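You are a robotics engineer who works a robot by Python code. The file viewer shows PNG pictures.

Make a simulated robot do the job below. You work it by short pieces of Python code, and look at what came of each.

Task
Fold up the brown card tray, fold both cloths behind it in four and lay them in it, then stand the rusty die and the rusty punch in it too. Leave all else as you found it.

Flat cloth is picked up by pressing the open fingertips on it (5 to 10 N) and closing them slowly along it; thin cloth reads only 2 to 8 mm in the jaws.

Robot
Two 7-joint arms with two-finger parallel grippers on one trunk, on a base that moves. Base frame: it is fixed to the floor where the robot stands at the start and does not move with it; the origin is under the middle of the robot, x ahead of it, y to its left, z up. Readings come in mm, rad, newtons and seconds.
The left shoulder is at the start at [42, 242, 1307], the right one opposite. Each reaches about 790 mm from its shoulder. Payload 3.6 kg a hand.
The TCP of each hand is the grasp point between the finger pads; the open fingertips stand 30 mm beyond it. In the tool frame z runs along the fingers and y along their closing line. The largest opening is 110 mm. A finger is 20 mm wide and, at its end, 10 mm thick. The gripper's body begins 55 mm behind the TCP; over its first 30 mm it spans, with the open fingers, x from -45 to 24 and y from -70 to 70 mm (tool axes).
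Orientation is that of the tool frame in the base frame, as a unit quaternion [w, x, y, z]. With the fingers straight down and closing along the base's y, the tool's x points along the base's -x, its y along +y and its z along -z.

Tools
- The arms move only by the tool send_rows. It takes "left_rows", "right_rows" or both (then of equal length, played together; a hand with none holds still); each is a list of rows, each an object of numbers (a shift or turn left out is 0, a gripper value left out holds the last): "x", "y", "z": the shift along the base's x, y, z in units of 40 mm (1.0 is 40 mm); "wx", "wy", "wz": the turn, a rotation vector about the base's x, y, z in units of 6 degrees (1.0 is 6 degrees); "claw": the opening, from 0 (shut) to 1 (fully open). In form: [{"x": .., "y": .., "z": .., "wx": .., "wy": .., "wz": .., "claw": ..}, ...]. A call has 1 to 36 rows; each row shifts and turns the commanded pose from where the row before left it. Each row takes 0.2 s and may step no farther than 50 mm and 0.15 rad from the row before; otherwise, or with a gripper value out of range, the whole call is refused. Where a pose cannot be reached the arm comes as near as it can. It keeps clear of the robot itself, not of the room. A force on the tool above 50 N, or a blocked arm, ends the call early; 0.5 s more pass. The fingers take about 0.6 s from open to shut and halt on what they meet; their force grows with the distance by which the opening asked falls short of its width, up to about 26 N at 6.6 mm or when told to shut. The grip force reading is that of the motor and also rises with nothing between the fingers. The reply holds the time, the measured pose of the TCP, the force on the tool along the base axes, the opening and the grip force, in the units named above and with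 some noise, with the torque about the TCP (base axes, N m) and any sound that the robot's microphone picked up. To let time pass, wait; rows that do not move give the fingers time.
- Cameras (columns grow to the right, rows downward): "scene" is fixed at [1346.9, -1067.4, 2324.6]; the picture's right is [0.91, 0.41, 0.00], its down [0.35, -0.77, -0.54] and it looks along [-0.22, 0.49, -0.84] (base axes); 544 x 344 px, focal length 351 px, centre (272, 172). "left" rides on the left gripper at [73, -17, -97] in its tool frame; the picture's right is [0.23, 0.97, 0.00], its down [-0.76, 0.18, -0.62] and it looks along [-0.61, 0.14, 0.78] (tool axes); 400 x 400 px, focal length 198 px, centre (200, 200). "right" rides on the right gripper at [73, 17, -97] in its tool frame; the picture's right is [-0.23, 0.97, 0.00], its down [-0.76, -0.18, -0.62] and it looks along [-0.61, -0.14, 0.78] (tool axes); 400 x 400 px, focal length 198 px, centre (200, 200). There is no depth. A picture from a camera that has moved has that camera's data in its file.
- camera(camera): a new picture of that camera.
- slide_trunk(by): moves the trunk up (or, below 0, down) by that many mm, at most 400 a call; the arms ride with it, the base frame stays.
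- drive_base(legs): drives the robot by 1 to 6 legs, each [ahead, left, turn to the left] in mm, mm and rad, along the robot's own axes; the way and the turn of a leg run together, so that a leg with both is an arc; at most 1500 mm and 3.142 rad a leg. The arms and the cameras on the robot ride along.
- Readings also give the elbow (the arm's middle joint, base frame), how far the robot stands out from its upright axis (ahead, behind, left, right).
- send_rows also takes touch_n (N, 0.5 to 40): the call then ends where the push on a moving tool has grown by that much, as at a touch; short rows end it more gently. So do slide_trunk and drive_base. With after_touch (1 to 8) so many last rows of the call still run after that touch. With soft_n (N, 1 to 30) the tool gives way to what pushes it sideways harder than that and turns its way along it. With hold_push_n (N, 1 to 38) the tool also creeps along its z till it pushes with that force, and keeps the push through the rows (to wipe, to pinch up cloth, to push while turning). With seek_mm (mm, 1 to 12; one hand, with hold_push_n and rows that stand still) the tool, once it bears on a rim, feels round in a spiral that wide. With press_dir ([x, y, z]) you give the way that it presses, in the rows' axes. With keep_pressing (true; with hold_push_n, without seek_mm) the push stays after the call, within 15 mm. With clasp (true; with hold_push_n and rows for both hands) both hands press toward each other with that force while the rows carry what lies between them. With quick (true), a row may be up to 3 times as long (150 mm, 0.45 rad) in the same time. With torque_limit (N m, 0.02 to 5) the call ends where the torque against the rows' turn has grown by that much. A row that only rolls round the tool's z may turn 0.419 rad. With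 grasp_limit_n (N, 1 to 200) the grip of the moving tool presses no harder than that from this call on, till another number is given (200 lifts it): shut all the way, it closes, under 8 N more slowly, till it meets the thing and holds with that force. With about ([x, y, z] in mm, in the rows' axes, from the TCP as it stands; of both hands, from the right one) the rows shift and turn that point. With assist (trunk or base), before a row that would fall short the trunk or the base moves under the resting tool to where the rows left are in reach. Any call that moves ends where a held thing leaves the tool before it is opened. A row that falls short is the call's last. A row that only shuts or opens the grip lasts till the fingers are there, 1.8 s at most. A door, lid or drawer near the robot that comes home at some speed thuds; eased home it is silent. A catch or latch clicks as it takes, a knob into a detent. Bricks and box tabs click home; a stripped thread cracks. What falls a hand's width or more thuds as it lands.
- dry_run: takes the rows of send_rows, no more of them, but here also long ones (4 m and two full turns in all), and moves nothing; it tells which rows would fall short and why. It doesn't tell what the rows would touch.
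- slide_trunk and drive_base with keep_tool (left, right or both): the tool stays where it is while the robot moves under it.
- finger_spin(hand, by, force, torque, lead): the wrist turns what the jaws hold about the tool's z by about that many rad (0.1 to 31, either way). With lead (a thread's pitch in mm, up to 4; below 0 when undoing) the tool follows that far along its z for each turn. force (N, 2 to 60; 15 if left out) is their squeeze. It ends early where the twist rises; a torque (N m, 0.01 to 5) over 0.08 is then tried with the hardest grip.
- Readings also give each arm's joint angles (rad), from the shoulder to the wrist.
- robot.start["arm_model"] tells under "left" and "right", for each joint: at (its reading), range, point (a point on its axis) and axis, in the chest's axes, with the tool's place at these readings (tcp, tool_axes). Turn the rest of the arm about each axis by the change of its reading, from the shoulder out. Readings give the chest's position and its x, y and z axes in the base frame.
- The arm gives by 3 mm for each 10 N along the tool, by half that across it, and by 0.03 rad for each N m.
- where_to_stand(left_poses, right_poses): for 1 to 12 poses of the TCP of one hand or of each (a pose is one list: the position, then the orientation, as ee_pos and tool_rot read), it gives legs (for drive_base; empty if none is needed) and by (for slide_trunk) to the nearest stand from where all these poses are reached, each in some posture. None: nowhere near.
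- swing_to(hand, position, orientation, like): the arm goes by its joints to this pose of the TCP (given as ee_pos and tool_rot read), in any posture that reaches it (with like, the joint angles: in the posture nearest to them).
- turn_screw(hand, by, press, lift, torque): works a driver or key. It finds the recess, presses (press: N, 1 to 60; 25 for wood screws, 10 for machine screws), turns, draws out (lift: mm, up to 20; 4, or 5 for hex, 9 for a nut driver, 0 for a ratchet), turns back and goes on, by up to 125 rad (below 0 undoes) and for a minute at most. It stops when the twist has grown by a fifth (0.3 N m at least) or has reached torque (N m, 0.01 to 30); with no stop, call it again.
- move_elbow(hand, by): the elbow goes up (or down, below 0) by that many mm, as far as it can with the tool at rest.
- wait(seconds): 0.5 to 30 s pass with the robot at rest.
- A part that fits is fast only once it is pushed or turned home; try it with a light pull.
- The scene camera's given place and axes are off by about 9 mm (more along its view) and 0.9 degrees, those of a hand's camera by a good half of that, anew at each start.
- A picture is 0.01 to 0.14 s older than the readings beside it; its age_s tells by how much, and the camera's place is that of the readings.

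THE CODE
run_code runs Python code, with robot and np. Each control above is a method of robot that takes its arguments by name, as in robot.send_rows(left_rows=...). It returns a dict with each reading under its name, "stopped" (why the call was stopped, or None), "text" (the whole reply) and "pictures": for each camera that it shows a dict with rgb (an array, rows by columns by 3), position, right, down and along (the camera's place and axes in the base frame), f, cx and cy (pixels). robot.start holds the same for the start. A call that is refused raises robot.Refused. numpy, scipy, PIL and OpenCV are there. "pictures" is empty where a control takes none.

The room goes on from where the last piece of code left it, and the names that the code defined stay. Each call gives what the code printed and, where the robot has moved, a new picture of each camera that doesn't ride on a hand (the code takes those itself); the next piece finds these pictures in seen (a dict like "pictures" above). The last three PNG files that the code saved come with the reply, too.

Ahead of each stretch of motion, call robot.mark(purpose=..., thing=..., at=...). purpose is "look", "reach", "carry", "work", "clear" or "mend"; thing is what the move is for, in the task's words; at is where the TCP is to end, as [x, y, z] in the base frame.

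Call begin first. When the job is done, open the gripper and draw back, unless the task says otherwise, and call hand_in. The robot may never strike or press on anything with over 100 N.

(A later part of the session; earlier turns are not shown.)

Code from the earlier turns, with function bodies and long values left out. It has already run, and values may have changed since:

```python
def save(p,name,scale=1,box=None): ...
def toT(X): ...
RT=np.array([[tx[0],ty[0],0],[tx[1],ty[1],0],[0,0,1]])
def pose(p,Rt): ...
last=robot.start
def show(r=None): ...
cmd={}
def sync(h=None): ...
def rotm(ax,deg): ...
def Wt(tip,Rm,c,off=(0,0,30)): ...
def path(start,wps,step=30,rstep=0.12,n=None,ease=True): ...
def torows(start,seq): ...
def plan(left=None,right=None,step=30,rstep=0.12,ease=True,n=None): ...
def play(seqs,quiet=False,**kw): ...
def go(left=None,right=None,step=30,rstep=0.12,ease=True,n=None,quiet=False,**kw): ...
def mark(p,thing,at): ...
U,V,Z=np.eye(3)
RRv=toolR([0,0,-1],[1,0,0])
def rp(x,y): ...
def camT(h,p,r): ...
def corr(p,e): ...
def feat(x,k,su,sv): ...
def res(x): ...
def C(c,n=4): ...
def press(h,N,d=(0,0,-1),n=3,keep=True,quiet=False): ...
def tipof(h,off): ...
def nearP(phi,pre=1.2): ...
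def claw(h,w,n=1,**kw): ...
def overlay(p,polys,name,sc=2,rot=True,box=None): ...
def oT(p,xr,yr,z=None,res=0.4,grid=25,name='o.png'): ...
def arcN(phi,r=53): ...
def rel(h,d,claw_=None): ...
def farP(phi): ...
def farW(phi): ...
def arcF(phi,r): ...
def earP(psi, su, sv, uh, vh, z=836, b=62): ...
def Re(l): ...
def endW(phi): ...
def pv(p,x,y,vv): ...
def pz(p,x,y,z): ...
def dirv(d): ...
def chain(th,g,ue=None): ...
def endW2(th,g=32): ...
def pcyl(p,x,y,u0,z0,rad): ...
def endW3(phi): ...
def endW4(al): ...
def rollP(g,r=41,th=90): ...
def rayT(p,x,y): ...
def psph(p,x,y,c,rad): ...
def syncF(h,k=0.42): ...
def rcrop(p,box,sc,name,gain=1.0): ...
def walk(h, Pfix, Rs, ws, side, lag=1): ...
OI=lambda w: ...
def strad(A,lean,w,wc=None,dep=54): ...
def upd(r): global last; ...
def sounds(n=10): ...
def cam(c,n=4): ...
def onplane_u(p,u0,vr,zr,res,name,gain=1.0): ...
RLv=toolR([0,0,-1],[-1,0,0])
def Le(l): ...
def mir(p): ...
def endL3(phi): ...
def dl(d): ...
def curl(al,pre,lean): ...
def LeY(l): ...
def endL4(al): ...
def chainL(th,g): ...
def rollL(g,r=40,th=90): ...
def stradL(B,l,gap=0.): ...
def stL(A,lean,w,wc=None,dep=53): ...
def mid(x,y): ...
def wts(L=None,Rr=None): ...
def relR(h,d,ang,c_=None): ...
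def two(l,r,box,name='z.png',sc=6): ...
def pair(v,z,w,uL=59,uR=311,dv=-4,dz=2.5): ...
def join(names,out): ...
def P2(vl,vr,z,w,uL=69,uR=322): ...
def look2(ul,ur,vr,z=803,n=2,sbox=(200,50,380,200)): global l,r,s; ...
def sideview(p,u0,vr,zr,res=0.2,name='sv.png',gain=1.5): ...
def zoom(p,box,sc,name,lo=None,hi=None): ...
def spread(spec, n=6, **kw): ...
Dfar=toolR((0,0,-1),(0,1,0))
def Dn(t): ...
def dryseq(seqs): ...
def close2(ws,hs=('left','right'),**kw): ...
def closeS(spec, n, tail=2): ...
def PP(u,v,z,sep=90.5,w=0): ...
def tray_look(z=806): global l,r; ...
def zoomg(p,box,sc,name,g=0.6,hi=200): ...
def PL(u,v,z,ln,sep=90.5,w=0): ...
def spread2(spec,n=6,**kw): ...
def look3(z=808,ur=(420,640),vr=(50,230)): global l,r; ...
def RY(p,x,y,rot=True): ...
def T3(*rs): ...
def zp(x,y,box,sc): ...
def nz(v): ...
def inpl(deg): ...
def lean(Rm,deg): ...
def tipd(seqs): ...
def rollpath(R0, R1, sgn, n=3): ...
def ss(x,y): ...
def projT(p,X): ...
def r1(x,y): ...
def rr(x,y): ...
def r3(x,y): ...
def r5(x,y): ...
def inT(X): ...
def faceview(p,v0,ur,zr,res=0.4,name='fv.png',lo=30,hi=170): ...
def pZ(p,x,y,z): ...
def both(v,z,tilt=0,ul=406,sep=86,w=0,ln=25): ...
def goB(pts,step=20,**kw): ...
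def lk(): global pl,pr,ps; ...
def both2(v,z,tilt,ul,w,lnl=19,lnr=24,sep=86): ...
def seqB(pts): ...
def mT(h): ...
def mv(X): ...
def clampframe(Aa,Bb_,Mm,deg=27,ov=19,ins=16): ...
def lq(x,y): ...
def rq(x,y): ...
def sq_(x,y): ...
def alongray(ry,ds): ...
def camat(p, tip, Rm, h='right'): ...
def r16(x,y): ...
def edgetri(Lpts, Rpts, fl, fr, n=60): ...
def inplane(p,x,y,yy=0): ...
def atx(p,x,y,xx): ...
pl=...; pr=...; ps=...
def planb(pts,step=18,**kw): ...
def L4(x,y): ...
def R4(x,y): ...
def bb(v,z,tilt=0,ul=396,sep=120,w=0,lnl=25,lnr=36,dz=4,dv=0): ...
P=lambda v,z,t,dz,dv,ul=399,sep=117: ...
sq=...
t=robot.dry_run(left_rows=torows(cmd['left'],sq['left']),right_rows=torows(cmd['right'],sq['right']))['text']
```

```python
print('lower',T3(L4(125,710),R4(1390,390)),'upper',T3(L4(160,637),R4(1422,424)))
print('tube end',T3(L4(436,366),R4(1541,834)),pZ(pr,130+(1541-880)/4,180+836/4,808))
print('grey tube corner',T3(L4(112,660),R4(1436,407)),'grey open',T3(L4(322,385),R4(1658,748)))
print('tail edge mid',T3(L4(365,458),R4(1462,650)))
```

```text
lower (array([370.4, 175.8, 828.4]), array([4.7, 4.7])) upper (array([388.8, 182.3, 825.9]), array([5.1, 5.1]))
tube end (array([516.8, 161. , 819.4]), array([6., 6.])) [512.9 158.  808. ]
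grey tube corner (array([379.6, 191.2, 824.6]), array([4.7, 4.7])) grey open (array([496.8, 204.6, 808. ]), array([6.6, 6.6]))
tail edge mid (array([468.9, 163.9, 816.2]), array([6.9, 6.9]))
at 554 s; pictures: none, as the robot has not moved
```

```python
def b2(Lp,Rp,tilt,lnl=25,lnr=34,w=0):
    yaw=np.degrees(np.arctan2(Rp[1]-Lp[1],Rp[0]-Lp[0]));T=rotm(Z,yaw)@rotm(U,tilt)
    return Wt(Lp,T@lean(RLv,-lnl),w),Wt(Rp,T@lean(RRv,lnr),w)
q=[b2((399,60,982),(517,60,966),0),b2((399,55,955),(516,43,937),0),b2((399,90,931),(516,76,911),-2,24,32),b2((399,126,897),(515,110,877),-4,23,31),b2((399,143,870),(515,126,852),-5,22,30)]
sq=plan(left=[x[0] for x in q],right=[x[1] for x in q],step=17)
t=robot.dry_run(left_rows=torows(cmd['left'],sq['left']),right_rows=torows(cmd['right'],sq['right']))['text'];print(len(sq['left']),tipd(sq),t[:400])
if 'every row' in t:
    mark('work','blue cloth',q[-1][0][0])
    play(sq)
    pr=C('right',5);pl=C('left',5);ps=C('scene',3)
    zoomg(pr,(0,120,340,400),3,'r.png',0.9,230)
    zoomg(pl,(60,120,400,400),3,'l.png',0.9,230)
    save(ps,'s.png',10,(220,150,300,225))
```

```text
14 [118, 118, 118, 118, 118, 120, 120, 120, 119, 119, 119, 119, 119, 119] every row is in reach
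t 557.7 stopped None base [ 399. -321.] 94.6 chest [ 394. -274. 1209.]
  left tcp [388.  145.8 898.3] tip [398.9 141.9 870.6] z [ 0.36 -0.13 -0.92] x [-0.92  0.1  -0.38] F [ 0.4 -0.6 -0.3] w 2.9 gf 12.9
  right tcp [531.4 125.3 878.3] tip [516.2 125.4 852.4] z [-0.51  0.   -0.86] x [ 0.85 -0.17 -0.5 ] F [-0.1  0.1  0.3] w 2.3 gf 19.6
  > left joints allow a turn about the tool's z of: [5.061, -1.396]
  > right joints allow a turn about the tool's z of: [3.316, -2.793]
   err left [-0.2 -1.2  0.6] [ 0.2 -0.1  0.2]
   err right [ 1.2 -0.7  0.4] [ 0.1 -0.  -0.2]
at 558 s; pictures: scene, r.png, l.png, s.png
```

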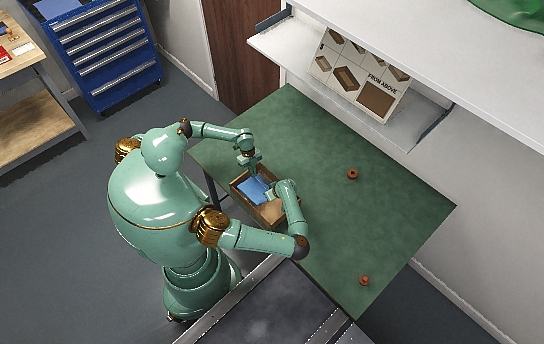

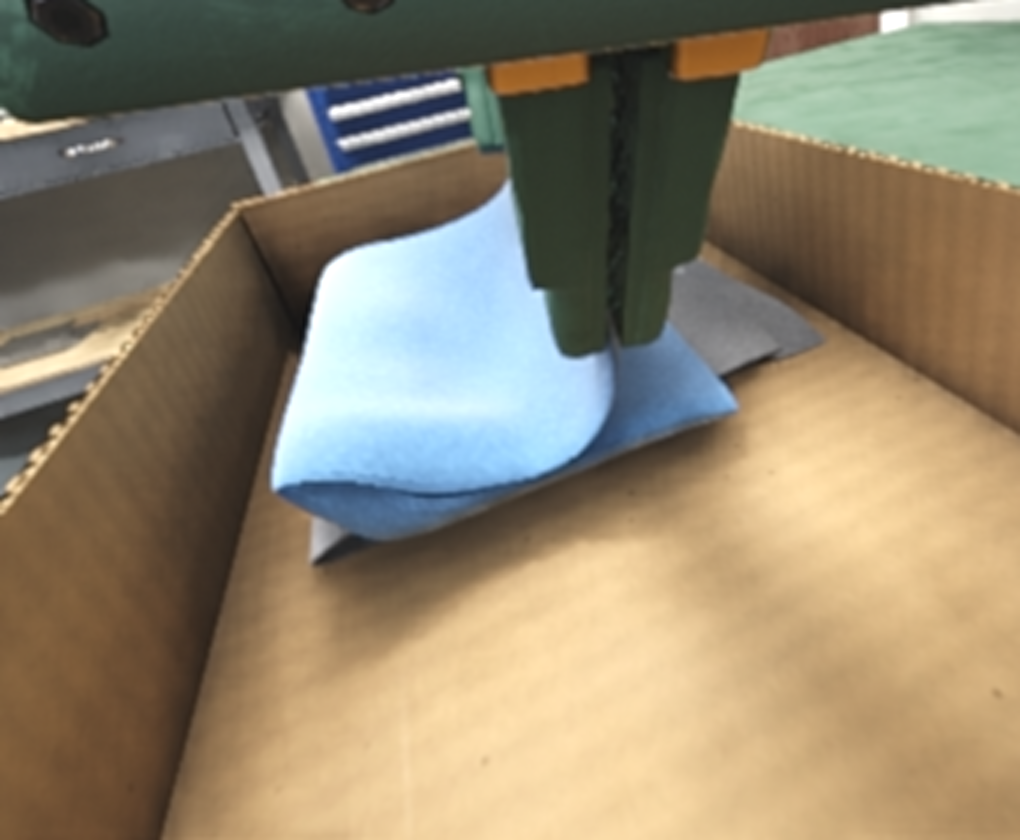

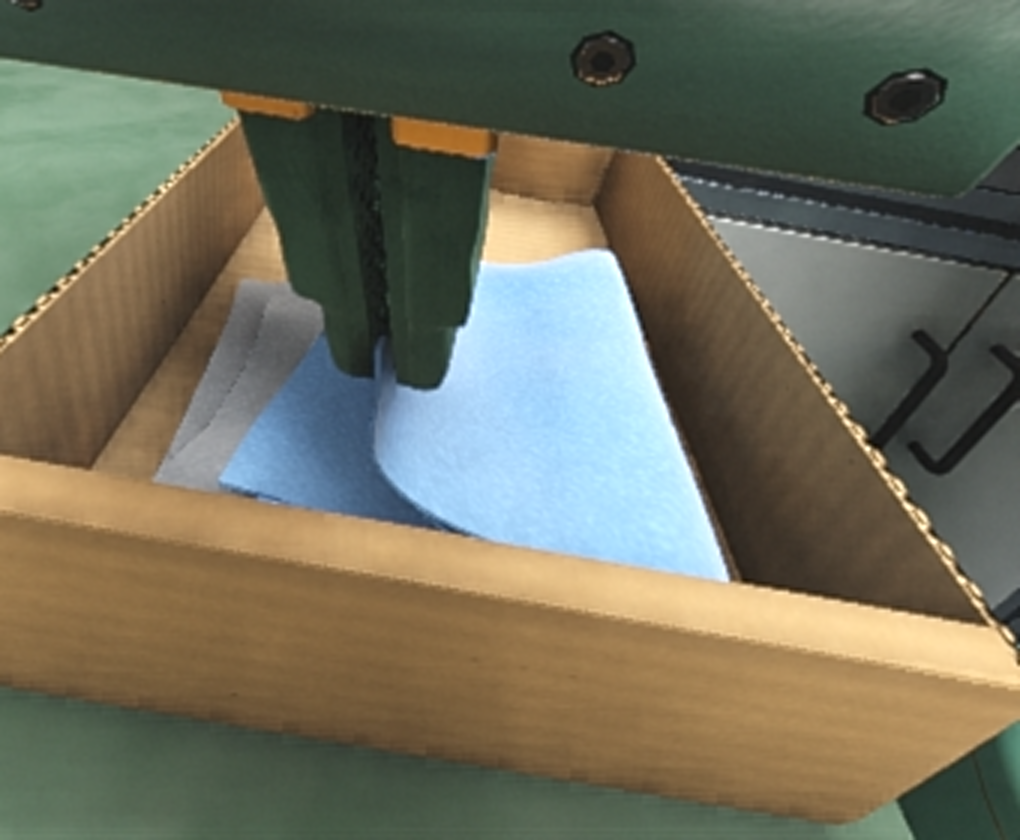

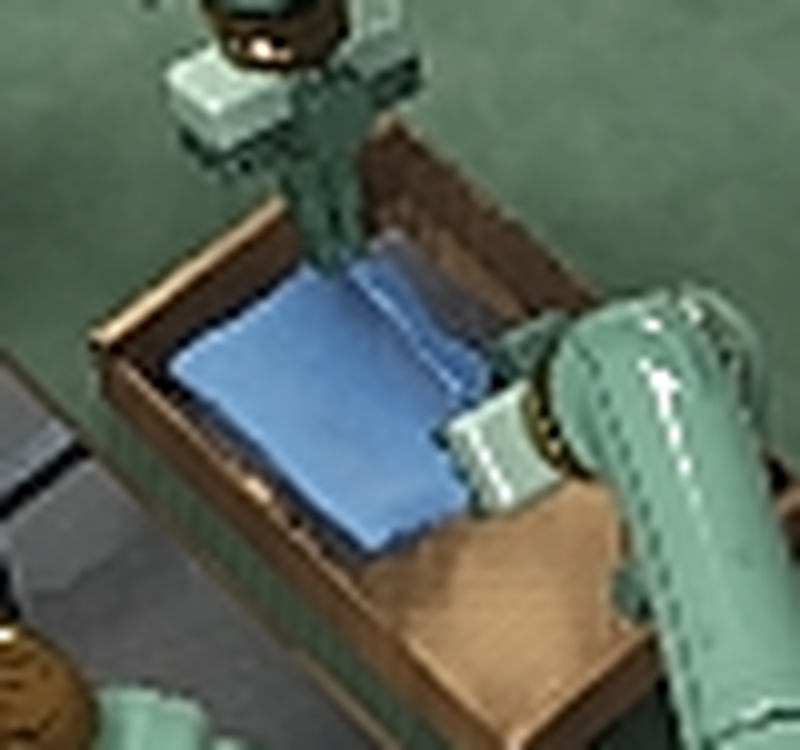

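```python
def L3(x,y): return RY(pl,60+x/3,120+y/3)
def R3(x,y): return RY(pr,x/3,120+y/3)
def atu(ry,u):
    o,d=ry;o=toT(o);d=RT.T@d;return o+d*(u-o[0])/d[0]
def atz(ry,z):
    o,d=ry;o=toT(o);d=RT.T@d;return o+d*(z-o[2])/d[2]
print('tail L',atz(L3(220,480),827).round(0),'tail R',atz(R3(738,408),812).round(0),atz(R3(738,408),818).round(0))
EL=np.array([atu(L3(*q_),u_) for q_,u_ in [((377,345),380),((374,440),379),((385,480),378),((430,520),377),((485,540),376)]]);print(EL.round(0))
ER=np.array([atu(R3(*q_),u_) for q_,u_ in [((614,335),526),((612,400),526),((595,445),525),((550,478),524),((450,494),522),((275,488),516)]]);print(ER.round(0))
print('L reach',EL[-1,1]+np.linalg.norm(np.diff(EL,axis=0),axis=1).sum(),'R reach (+8 in jaws)',ER[-2,1]+np.linalg.norm(np.diff(ER[:-1],axis=0),axis=1).sum()+8)
print('near-right fold corner',T3(R3(275,485),L3(607,250)),T3(R3(275,485),RY(ps,220+37,150+55.2,rot=False)))
print('near-left fold corner',T3(R3(335,258),RY(ps,220+17.2,150+36,rot=False)))
```

```text
tail L [390. 179. 827.] tail R [514. 157. 812.] [520. 154. 818.]
[[380. 146. 888.]
 [379. 143. 863.]
 [378. 140. 853.]
 [377. 128. 844.]
 [376. 116. 841.]]
[[526. 124. 856.]
 [526. 121. 840.]
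 [525. 115. 830.]
 [524. 103. 825.]
 [522.  82. 830.]
 [516.  51. 844.]]
L reach 178.65475473609877 R reach (+8 in jaws) 152.47607416380976
near-right fold corner (array([518.3,  55.3, 843.8]), array([4.2, 4.2])) (array([516.8,  51.8, 845.8]), array([0.7, 0.7]))
near-left fold corner (array([368.6,  54.1, 840.2]), array([1.1, 1.1]))
at 558 s; pictures: none, as the robot has not moved
```

```python
q=[b2((399,149,862),(514.5,131,846),-6,22,29),b2((399,156,853),(514.5,137,840),-7,21,28),b2((399,160,847),(514.5,141,836),-8,21,28),b2((399,160.3,846.6),(514.5,141.3,835.6),-8,21,28)]
q2=[b2((399,160.3,846.5),(514.5,141.3,835.5),-8,21,28,14),b2((399,160.4,846.7),(514.5,141.4,835.7),-8,21,28,16),b2((399,160.6,847),(514.5,141.6,836),-8,21,28,16),
    b2((399,164,852),(515,145,841),-8,21,28,16),b2((400,170,862),(516,151,851),-7,21,28,16),b2((400,177,876),(517,158,865),-5,21,28,16),b2((400,179,898),(518,161,887),-2,21,28,16),
    b2((398,174,926),(522,158,915),0,22,26,22),b2((394,165,952),(528,155,942),2,23,24,30),b2((390,158,970),(534,153,960),3,24,22,36),b2((388,156,976),(536,152,966),3,24,21,38)]
s1={'left':[x[0] for x in q],'right':[x[1] for x in q]};s2={'left':[x[0] for x in q2],'right':[x[1] for x in q2]}
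t=robot.dry_run(left_rows=torows(cmd['left'],s1['left']+s2['left']),right_rows=torows(cmd['right'],s1['right']+s2['right']))['text'];print(t[:400])
if 'every row' in t:
    mark('work','blue cloth',q[-1][0][0]);play(s1,quiet=True)
    mark('clear','blue cloth',q2[-1][0][0]);play(s2)
    pr=C('right',5);pl=C('left',5);ps=C('scene',3)
    zoomg(pr,(40,160,380,400),3,'r.png',0.9,230)
    zoomg(pl,(40,160,380,400),3,'l.png',0.9,230)
    save(ps,'s.png',10,(220,150,300,225))
```

```text
every row is in reach
t 561.7 stopped None base [ 399. -321.] 94.6 chest [ 394. -274. 1208.]
  left tcp [ 375.2  154.  1004.4] tip [387.5 155.2 977. ] z [ 0.41  0.04 -0.91] x [-0.91  0.05 -0.41] F [ 0.2 -0.4  0.2] w 36.5 gf 0.2
  right tcp [547.9 149.5 994.4] tip [537.2 151.2 966.4] z [-0.36  0.06 -0.93] x [ 0.93 -0.01 -0.36] F [-0.1  0.3  0.2] w 36.3 gf 0.1
  > left joints allow a turn about the tool's z of: [5.236, -1.222]
  > right joints allow a turn about the tool's z of: [3.142, -3.142]
   err left [-0.5 -0.9  1. ] [ 0.3 -0.  -0. ]
   err right [ 1.2 -0.8  0.4] [0. 0. 0.]
at 562 s; pictures: scene, r.png, l.png, s.png
```

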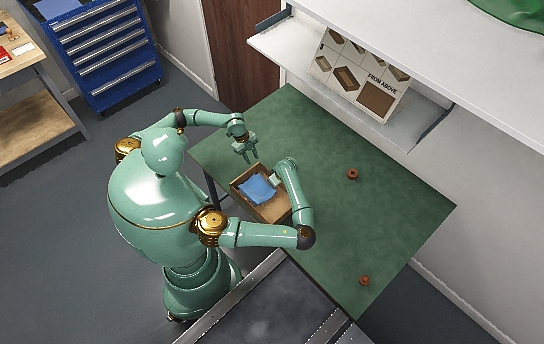

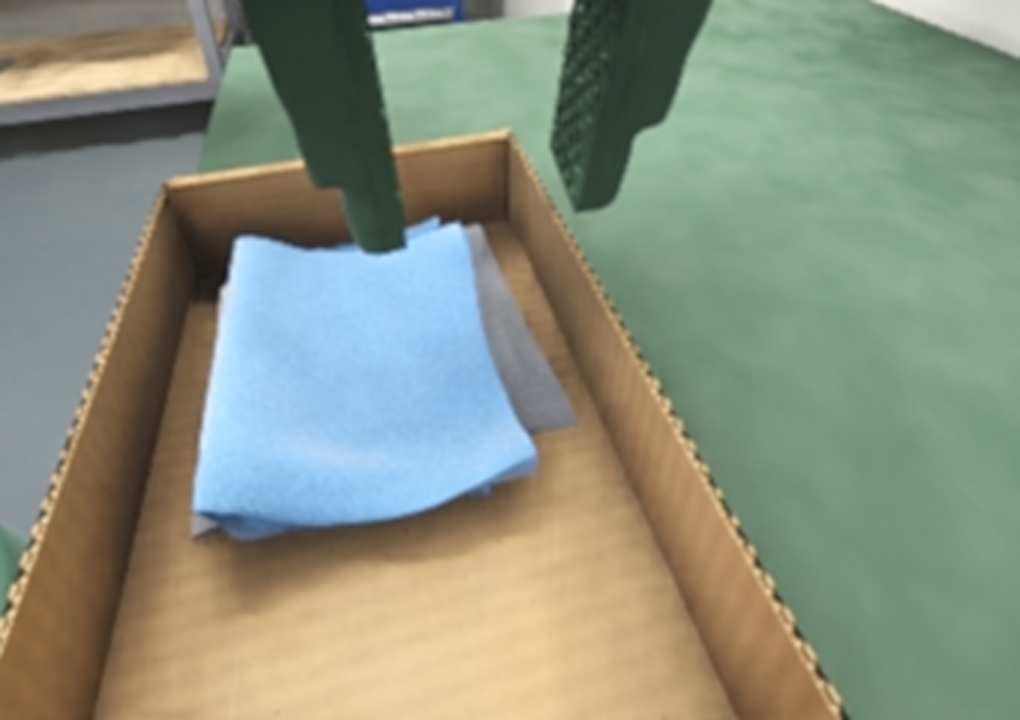

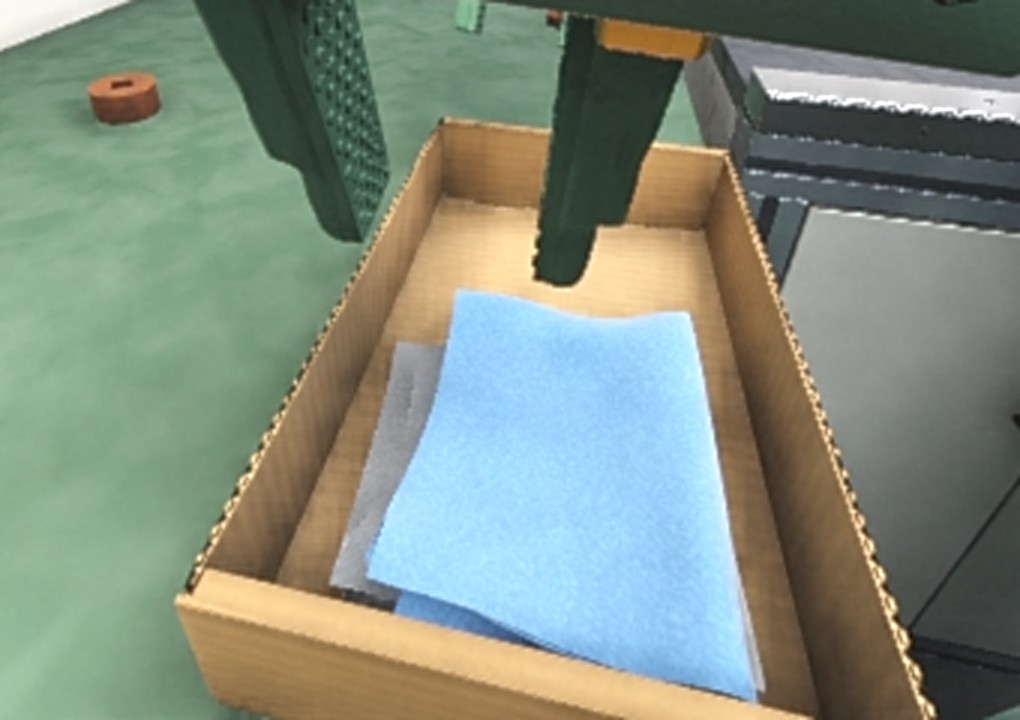

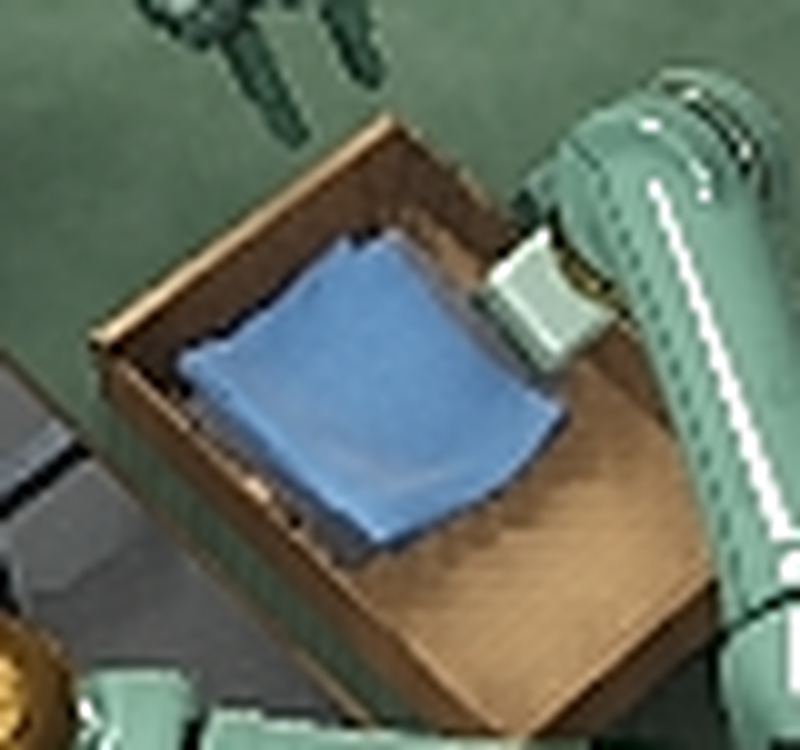

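```python
def L3(x,y): return RY(pl,40+x/3,160+y/3)
def R3(x,y): return RY(pr,40+x/3,160+y/3)
print('far-left top',T3(L3(366,577),R3(460,222)),'far-left bottom',T3(L3(398,598),R3(440,217)))
print('far-right',T3(L3(457,290),R3(537,455)),'near-right',T3(L3(690,313),R3(195,510)),'near-left',T3(L3(755,695),R3(238,238)))
ps=C('scene',8)
save(ps,'s1.png',16,(338,160,368,190));save(ps,'s2.png',16,(350,266,380,296));join(['s1.png','s2.png'],'s.png')
import os;os.remove('s1.png');os.remove('s2.png')
oT(ps,(640,780),(470,610),z=802,res=0.3,grid=20,name='o1.png');oT(ps,(1010,1150),(90,230),z=802,res=0.3,grid=20,name='o2.png');join(['o1.png','o2.png'],'o.png');os.remove('o1.png');os.remove('o2.png')
save(ps,'full.png',2.2)
```

```text
far-left top (array([381.5, 178.6, 830.4]), array([4.7, 4.7])) far-left bottom (array([377.1, 167. , 832.5]), array([3.6, 3.6]))
far-right (array([520.5, 177.6, 830.7]), array([4.5, 4.5])) near-right (array([517.2,  59.1, 844.4]), array([3.6, 3.6])) near-left (array([372.5,  57.7, 837.8]), array([3.9, 3.9]))
at 562 s; pictures: s.png, o.png, full.png
```

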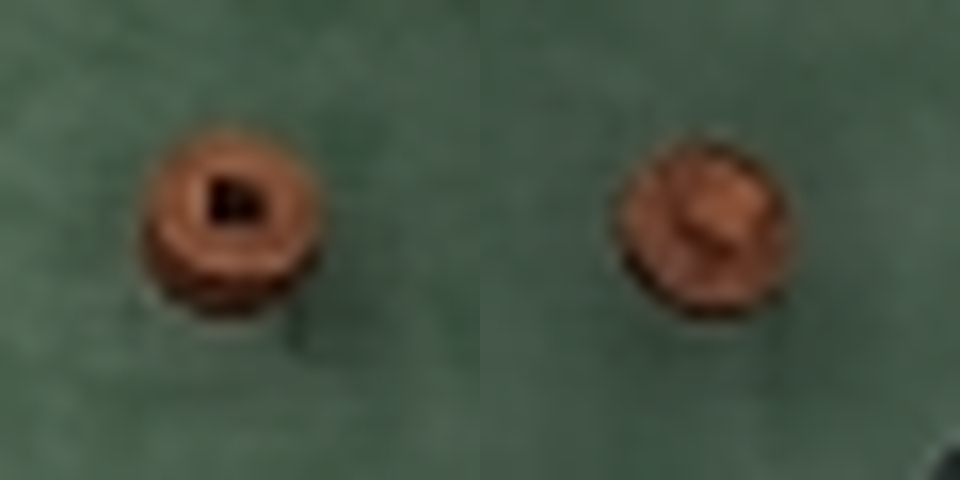

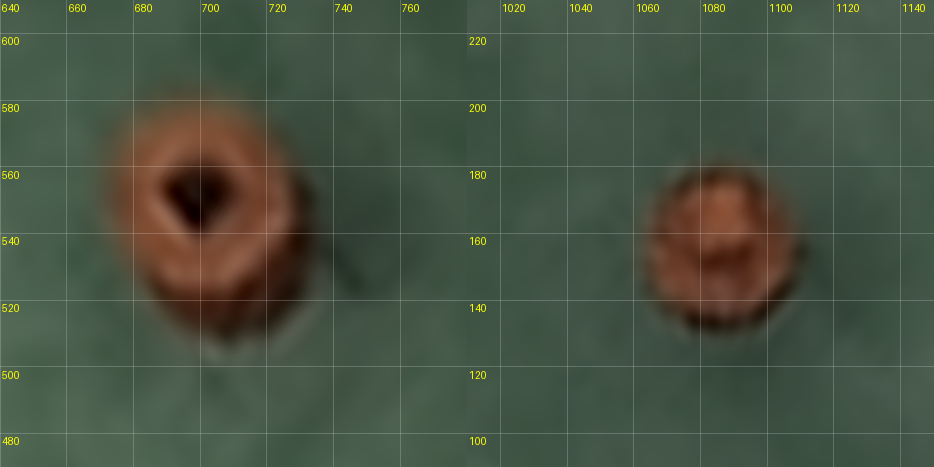

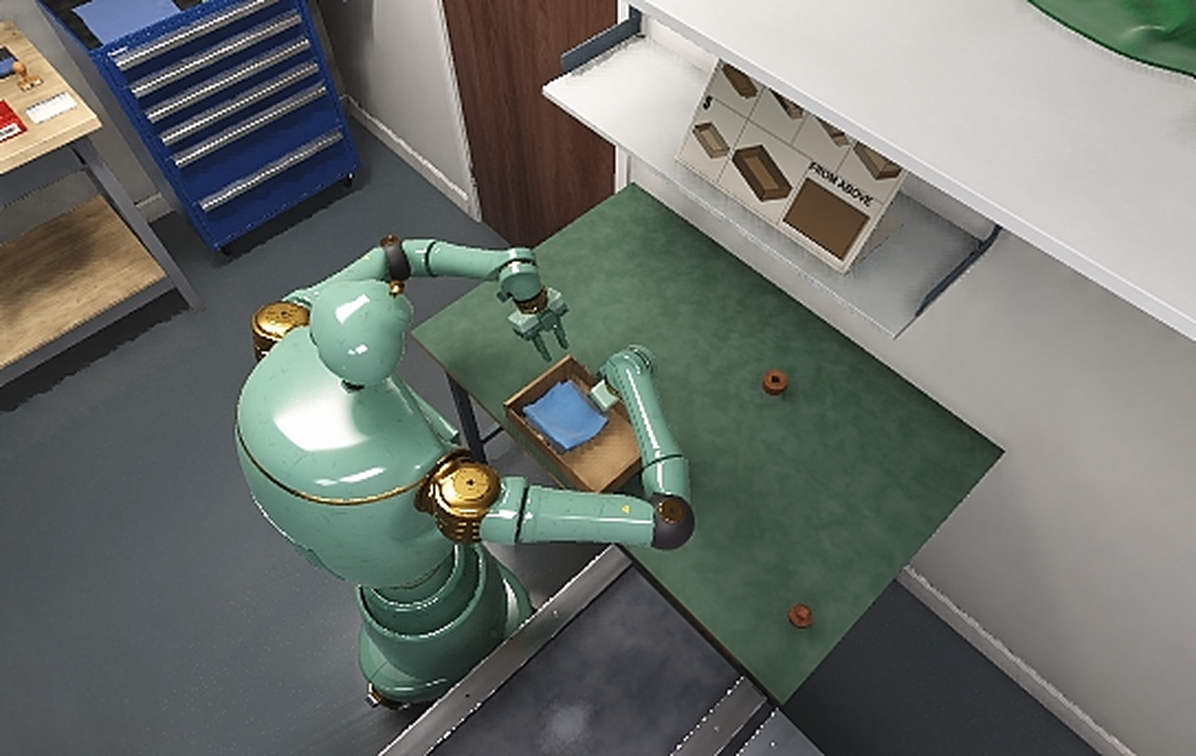

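```python
RD=rotm(U,24)@Dfar
def PP(tip,Rm): w=Wt(tip,Rm,0);return pose(w[0],w[1])
RPu=rotm(Z,-90)@rotm(U,10)@Dfar
poses=[PP((707,541,815),RD),PP((707,525,900),RD),PP((576,176,817),RD),PP((576,176,900),RD),PP((1086,153,818),RPu),PP((582,80,820),RPu),PP((582,80,900),RPu)]
print(wts(Rr=poses))
print(wts(Rr=poses[:2]))
print(last['stands out'])
```

```text
None
([[75.0, -75.0, 0.0], [0.0, 0.0, 0.262]], -200.0, array([ 467., -240.]), np.float64(109.6))
[530.0, 290.0, 380.0, 550.0]
at 562 s; pictures: scene
```

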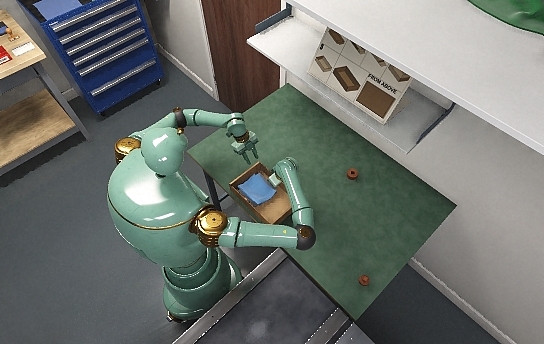

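```python
def shifted(ws,d): return [(w[0]-np.array([0,d,0]),w[1],w[2]) for w in ws]
def dtest(ws,d=0,h='right'):
    s_=path(cmd[h],shifted(ws,d),45,0.15,None,False)
    k=max(1,int(np.ceil(len(s_)/34)));s_=s_[k-1::k]+([s_[-1]] if len(s_)%k else [])
    print(d,len(s_),robot.dry_run(**{h+'_rows':torows(cmd[h],s_)})['text'][:330])
for d in (125,140):
    dtest([Wt((707,505,900),RD,80),Wt((707,541,815),RD,80)],d)
    dtest([Wt((707,505,900),RD,80),Wt((576,176,910),RD,60),Wt((576,176,817),RD,60)],d)
for d in (0,60,140):
    for nm,Rq in (('yawtilt',rotm(Z,-50)@rotm(U,20)@Dfar),):
        dtest([Wt((1070,140,900),Rq,50),Wt((1086,153,818),Rq,50)],d)
```

```text
125 14 every row is in reach
125 22 right hand would fall short: row 20 (row 20: joint 4 at its end (1 is at the shoulder); short by 21.0 mm and 0.0 rad; another posture of the arm reaches the last pose; with assist the robot looks for a place from which the rows are in reach)
140 14 every row is in reach
140 22 right hand would fall short: row 20 (row 20: joint 4 at its end (1 is at the shoulder); short by 40.0 mm and 0.0 rad; another posture of the arm reaches the last pose; with assist the robot looks for a place from which the rows are in reach)
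0 14 every row is in reach
60 14 every row is in reach
140 14 every row is in reach
at 562 s; pictures: scene
```

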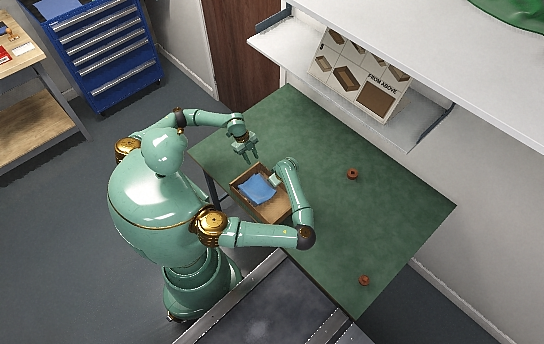

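```python
RD=rotm(U,26)@Dfar
for d in (100,108,116):
    dtest([Wt((707,505,900),RD,80),Wt((707,541,815),RD,80)],d)
    for yw in (0,-25,25):
        Rq=rotm(Z,yw)@RD
        dtest([Wt((707,505,900),RD,80),Wt((576,178,900),Rq,60),Wt((576,178,817),Rq,60)],d)
```

```text
100 14 right hand would fall short: row 14 (row 14: the arm is stretched; short by 17.0 mm and 0.0 rad; the last pose is in reach with the trunk moved by -100.0 mm; with assist the robot looks for a place from which the rows are in reach)
100 22 every row is in reach
100 22 every row is in reach
100 22 every row is in reach
108 14 right hand would fall short: row 14 (row 14: the arm is stretched; short by 5.0 mm and 0.0 rad; the last pose is in reach with the trunk moved by -100.0 mm; with assist the robot looks for a place from which the rows are in reach)
108 22 every row is in reach
108 22 every row is in reach
108 22 every row is in reach
116 14 every row is in reach
116 22 right hand would fall short: row 20 (row 20: joint 4 at its end (1 is at the shoulder); short by 8.0 mm and 0.0 rad; another posture of the arm reaches the last pose; with assist the robot looks for a place from which the rows are in reach)
116 22 every row is in reach
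116 22 right hand would fall short: row 20 (row 20: joint 4 at its end (1 is at the shoulder); short by 5.0 mm and 0.0 rad; another posture of the arm reaches the last pose; with assist the robot looks for a place from which the rows are in reach)
at 562 s; pictures: scene
```

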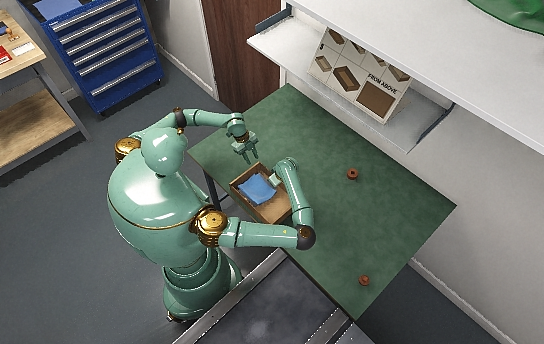

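```python
for yw in (-90,-60):
  for tl in (0,12):
    Rq=rotm(Z,yw)@rotm(U,tl)@Dfar;Rp=rotm(Z,-90)@rotm(U,tl)@Dfar
    print(yw,tl);dtest([Wt((1070,150,900),Rp,50),Wt((1086,153,818),Rp,50),Wt((1070,150,920),Rp,50),Wt((590,80,920),Rq,50),Wt((590,80,821),Rq,50)],119)
```

```text
-90 0
119 30 right hand would fall short: row 25, 26, 27, 28 (row 25: joint 4 at its end (1 is at the shoulder); short by 12.0 mm and 0.0 rad; another posture of the arm reaches the last pose; with assist the robot looks for a place from which the rows are in reach)
-90 12
119 30 right hand would fall short: row 25, 26, 27, 28 (row 25: joint 4 at its end (1 is at the shoulder); short by 43.0 mm and 0.0 rad; another posture of the arm reaches the last pose; with assist the robot looks for a place from which the rows are in reach)
-60 0
119 30 right hand would fall short: row 25, 26, 27, 28 (row 25: joint 4 at its end (1 is at the shoulder); short by 12.0 mm and 0.017 rad; another posture of the arm reaches the last pose; with assist the robot looks for a place from which the rows are in reach)
-60 12
119 30 right hand would fall short: row 24, 25, 26, 27, 28 (row 24: joint 4 at its end (1 is at the shoulder); short by 23.0 mm and 0.017 rad; another posture of the arm reaches the last pose; with assist the robot looks for a place from which the rows are in reach)
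at 562 s; pictures: scene
```

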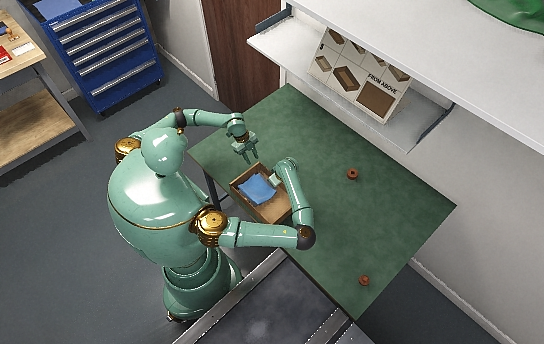

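```python
mark('reach','rusty die',(707,497,915))
upd(robot.drive_base(legs=[[128,-10,0]]));sync();show()
RD=rotm(U,24)@Dfar
sq=plan(right=[Wt((707,509,888),RD,84)],rstep=0.14,step=35)
t=robot.dry_run(right_rows=torows(cmd['right'],sq['right']+[Wt((707,541,815),RD,80)]))['text'];print(len(sq['right']),t[:400])
if 'every row' in t:
    play(sq,grasp_limit_n=200)
    pr=C('right',5)
    zoomg(pr,(80,150,320,350),4,'r.png',0.9,230)
    oT(pr,(640,780),(470,610),z=830,res=0.2,grid=10,name='o.png');print(toT(pr['position']))
```

```text
t 564.3 stopped None base [ 402. -191.] 94.2 chest [ 394. -145. 1208.]
  left tcp [ 375.9  283.8 1004. ] tip [388.1 285.  976.6] z [ 0.41  0.04 -0.91] x [-0.91  0.05 -0.4 ] F [-0.1 -0.5  0.2] w 36.5 gf 0.1
  right tcp [548.7 279.3 994.1] tip [538.  281.1 966.1] z [-0.36  0.06 -0.93] x [ 0.93 -0.01 -0.36] F [ 0.2 -0.   0.3] w 36.3 gf 0.2
14 every row is in reach
t 567.7 stopped None base [ 402. -191.] 94.2 chest [ 394. -145. 1208.]
  left tcp [ 375.9  283.5 1004.3] tip [388.1 284.6 976.9] z [ 0.41  0.04 -0.91] x [-0.91  0.05 -0.4 ] F [ 0.2 -0.6 -0.1] w 36.5 gf 0.1
  right tcp [706.7 496.8 915.9] tip [706.9 509.  888.5] z [ 0.01  0.4  -0.91] x [-0.    0.91  0.4 ] F [ 0.2 -0.   0.1] w 82.3 gf 0.0
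  > right joints allow a turn about the tool's z of: [5.236, -0.698]
   err right [-0.3  0.   0.5] [-0.1 -0.4 -0.1]
[ 722.36938802  523.49713176 1024.98255053]
at 568 s; pictures: scene, r.png, o.png
```

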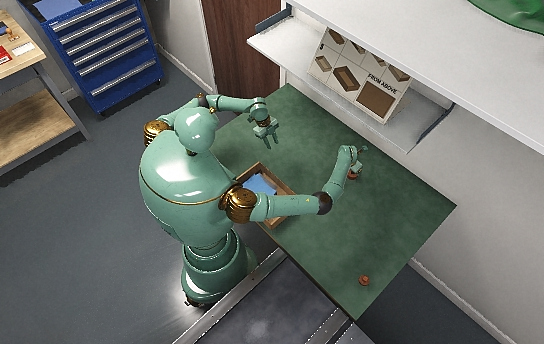

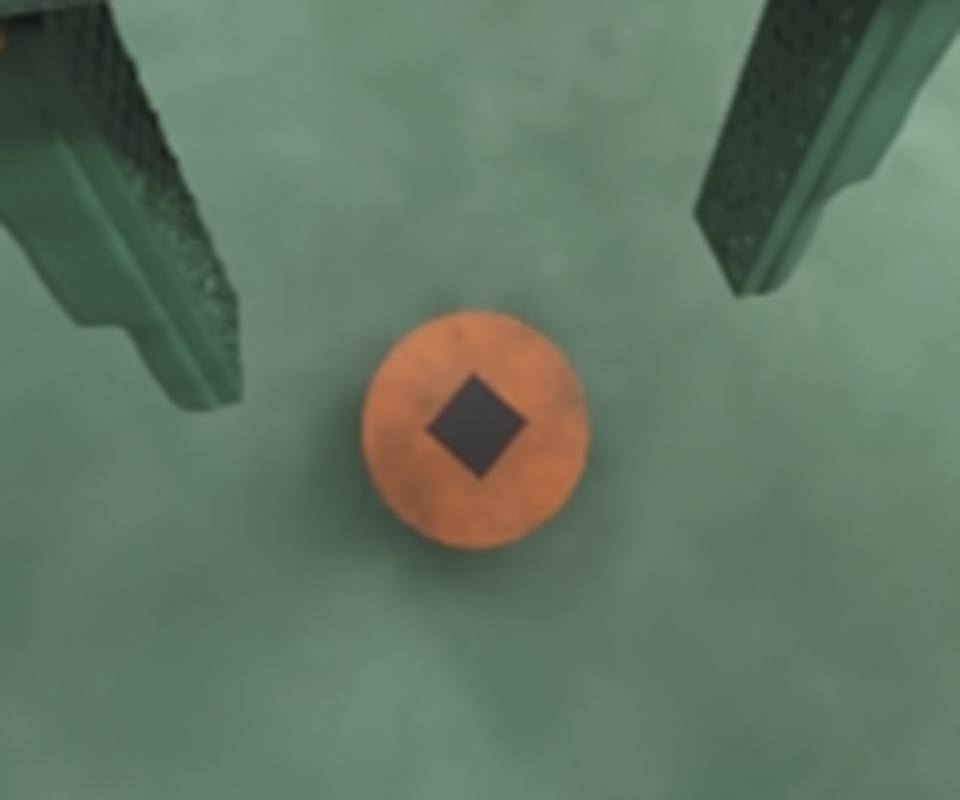

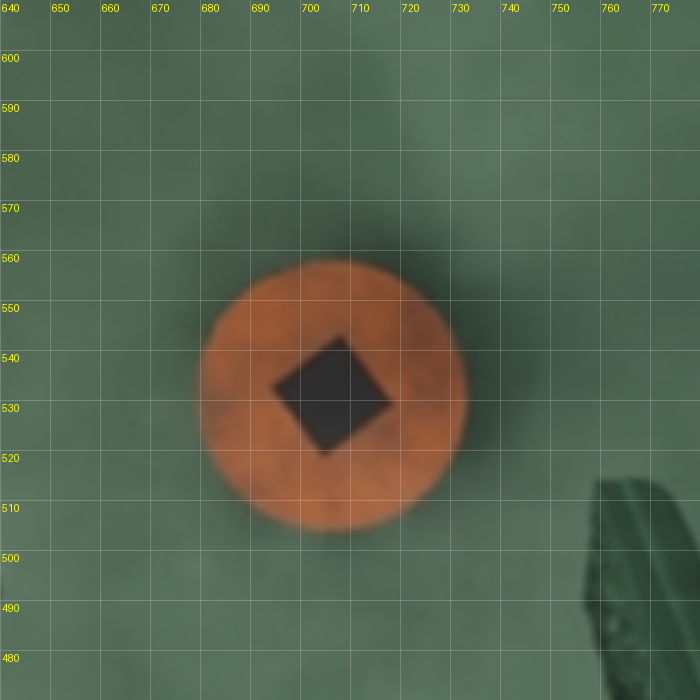

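```python
mark('reach','rusty die',(706.5,523,841))
s=plan(right=[Wt((706.6,535,814),RD,76)],step=22)
p2,R2_,_=s['right'][-1]
s['right']+=[(p2+np.array([0,0,-0.03*(i+1)]),R2_,float(w)) for i,w in enumerate([66,56,40,30,30])]
play(s)
pr=C('right',3);zoomg(pr,(80,130,320,330),3.5,'r.png',0.9,230)
```

```text
t 570.8 stopped None base [ 402. -191.] 94.2 chest [ 394. -145. 1208.]
  left tcp [ 376.   283.4 1004.3] tip [388.2 284.6 976.9] z [ 0.41  0.04 -0.91] x [-0.91  0.05 -0.4 ] F [ 0.3 -0.4 -0.1] w 36.5 gf 0.1
  right tcp [707.4 522.2 842.2] tip [707.5 534.4 814.8] z [ 0.    0.41 -0.91] x [0.   0.91 0.41] F [2.4 1.4 2.2] w 53.0 gf 25.5
  > right joints allow a turn about the tool's z of: [5.585, -0.349]
   err right [ 0.8 -0.6  0.9] [-0.1 -0.1 -0.2]
at 571 s; pictures: scene, r.png
```

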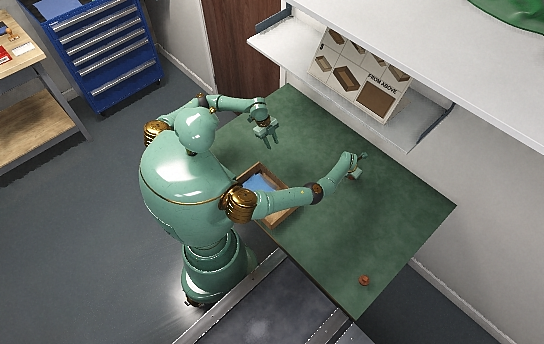

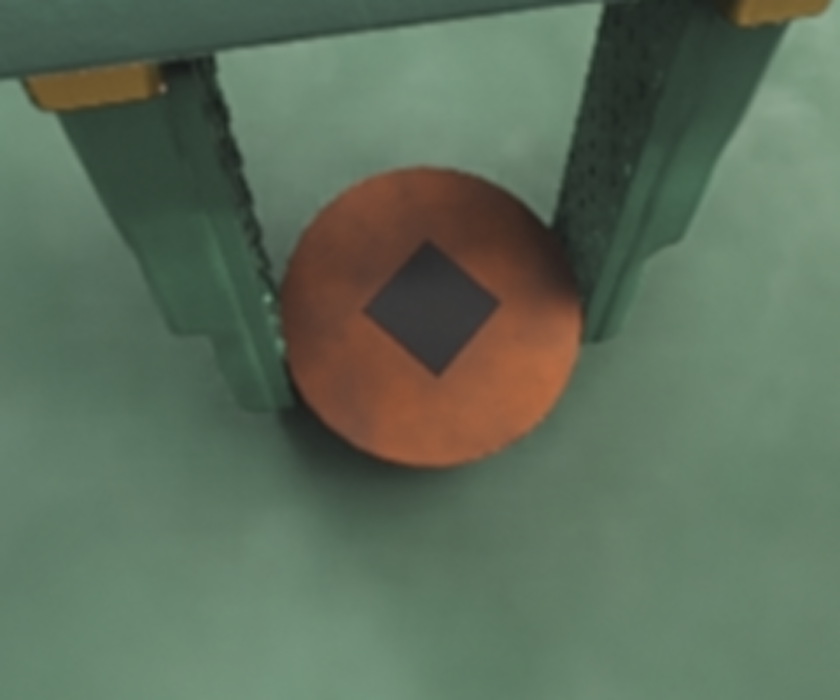

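```python
mark('carry','rusty die',(578,160,930))
go(right=[Wt((705,531,850),RD,30),Wt((670,460,900),RD,30),Wt((577,272,905),RD,30)],step=32)
upd(robot.drive_base(legs=[[-100,7,0]]));sync();show()
pr=C('right',5);pl=C('left',3)
oT(pr,(480,680),(20,250),z=805,res=0.3,grid=10,name='o.png');print(toT(pr['position']))
zoomg(pr,(0,120,400,400),2.5,'r.png',0.9,230)
```

```text
t 573.8 stopped None base [ 402. -191.] 94.2 chest [ 394. -145. 1208.]
  left tcp [ 375.9  283.6 1004.2] tip [388.1 284.7 976.8] z [ 0.41  0.04 -0.91] x [-0.91  0.05 -0.4 ] F [-0.3 -0.5  0.3] w 36.5 gf 0.1
  right tcp [576.6 259.1 933.3] tip [576.7 271.2 905.8] z [ 0.    0.4  -0.92] x [0.   0.92 0.4 ] F [ 0.3 -0.1 -4.8] w 53.0 gf 26.1
  > right joints allow a turn about the tool's z of: [4.189, -1.745]
   err right [-0.4 -0.7  0.9] [-0.2 -0.2 -0.2]
t 575.5 stopped None base [ 398. -287.] 94.5 chest [ 396. -243. 1208.]
  left tcp [ 377.1  185.5 1003.9] tip [389.3 186.6 976.5] z [ 0.41  0.04 -0.91] x [-0.91  0.05 -0.4 ] F [-0.2 -0.4  0.1] w 36.5 gf 0.0
  right tcp [578.1 162.  932.8] tip [578.3 174.  905.3] z [ 0.    0.4  -0.92] x [0.   0.92 0.4 ] F [ 0.5  0.2 -5.1] w 53.0 gf 26.0
[ 594.0180931   189.08747901 1041.78507923]
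at 576 s; pictures: scene, o.png, r.png
```

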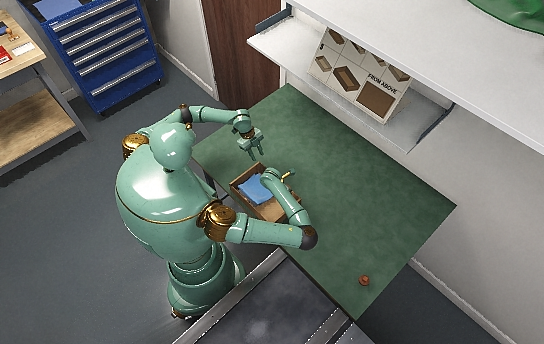

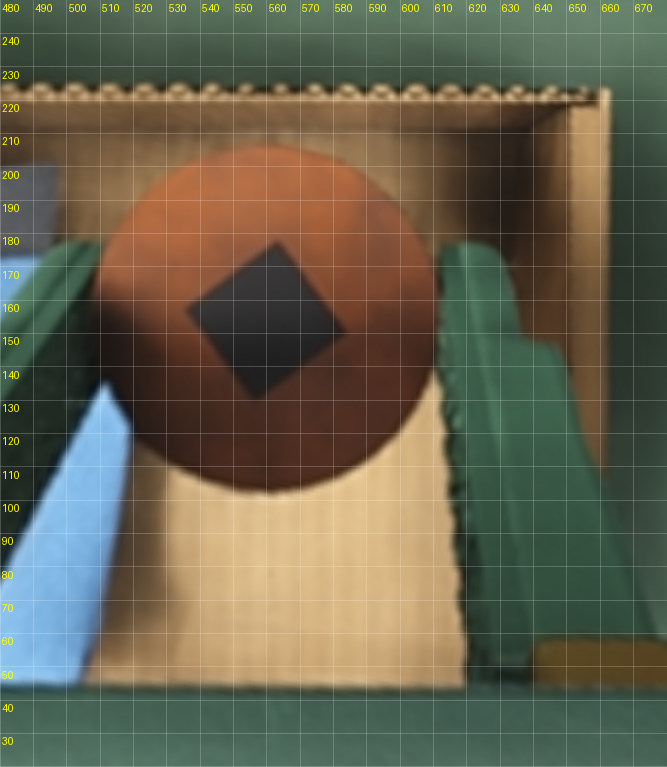

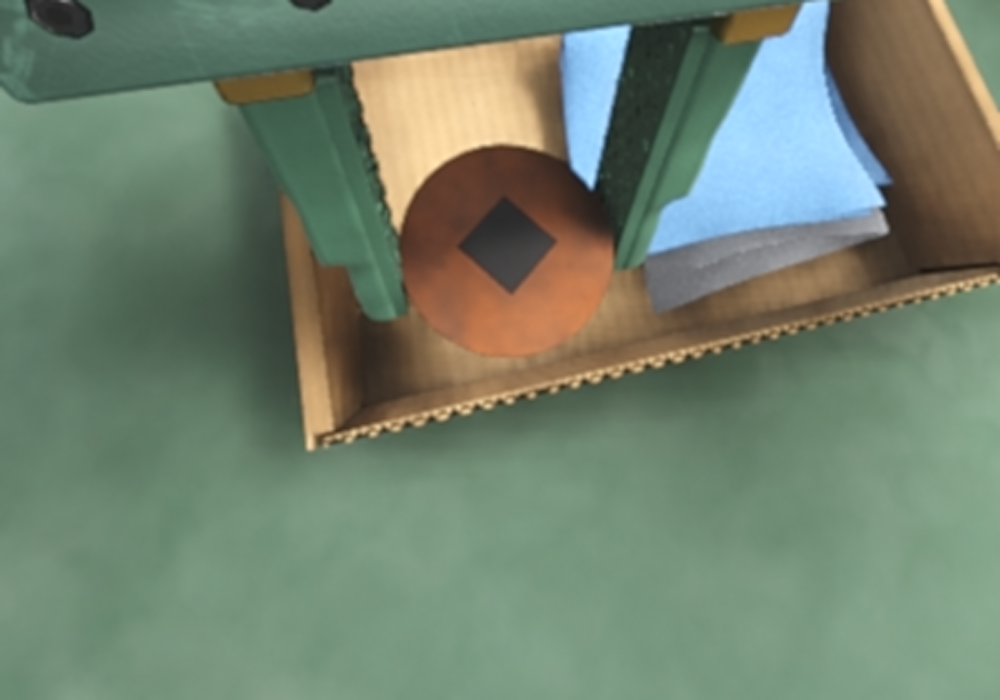

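```python
mark('carry','rusty die',(581,158,845))
cmd['right']=(cmd['right'][0],cmd['right'][1],30.0)
go(right=[Wt((581,170,826),RD,30)],step=20,quiet=True)
go(right=[Wt((581,170,812),RD,30)],n=5,ease=False,touch_n=4)
print(mT('right').round(3))
pr=C('right',3);zoomg(pr,(40,120,380,380),2.8,'r.png',0.8,230)
```

```text
t 578.7 stopped stopped in row 5 (right hand): the force on the tool changed by as much as was asked; the commanded pose now lies on the row's line, as far along as the tool got base [ 398. -287.] 94.5 chest [ 395. -243. 1208.]
  left tcp [ 377.2  184.9 1004.2] tip [389.4 186.1 976.8] z [ 0.41  0.04 -0.91] x [-0.91  0.05 -0.4 ] F [-0.4 -0.7  0.1] w 36.5 gf 0.0
  right tcp [580.9 156.9 843.3] tip [581.  169.  815.8] z [ 0.    0.4  -0.92] x [0.   0.92 0.4 ] F [ 0.3 -0.4 -4.2] w 53.0 gf 26.1
  > right joints allow a turn about the tool's z of: [5.236, -2.094]
  > stopped in row 5 (right hand): the force on the tool changed by as much as was asked; the commanded pose now lies on the row's line, as far along as the tool got
   err right [-0.1 -0.9  3.9] [-0.3 -0.1 -0.2]
[0.015 0.017 0.01 ]
at 579 s; pictures: scene, r.png
```

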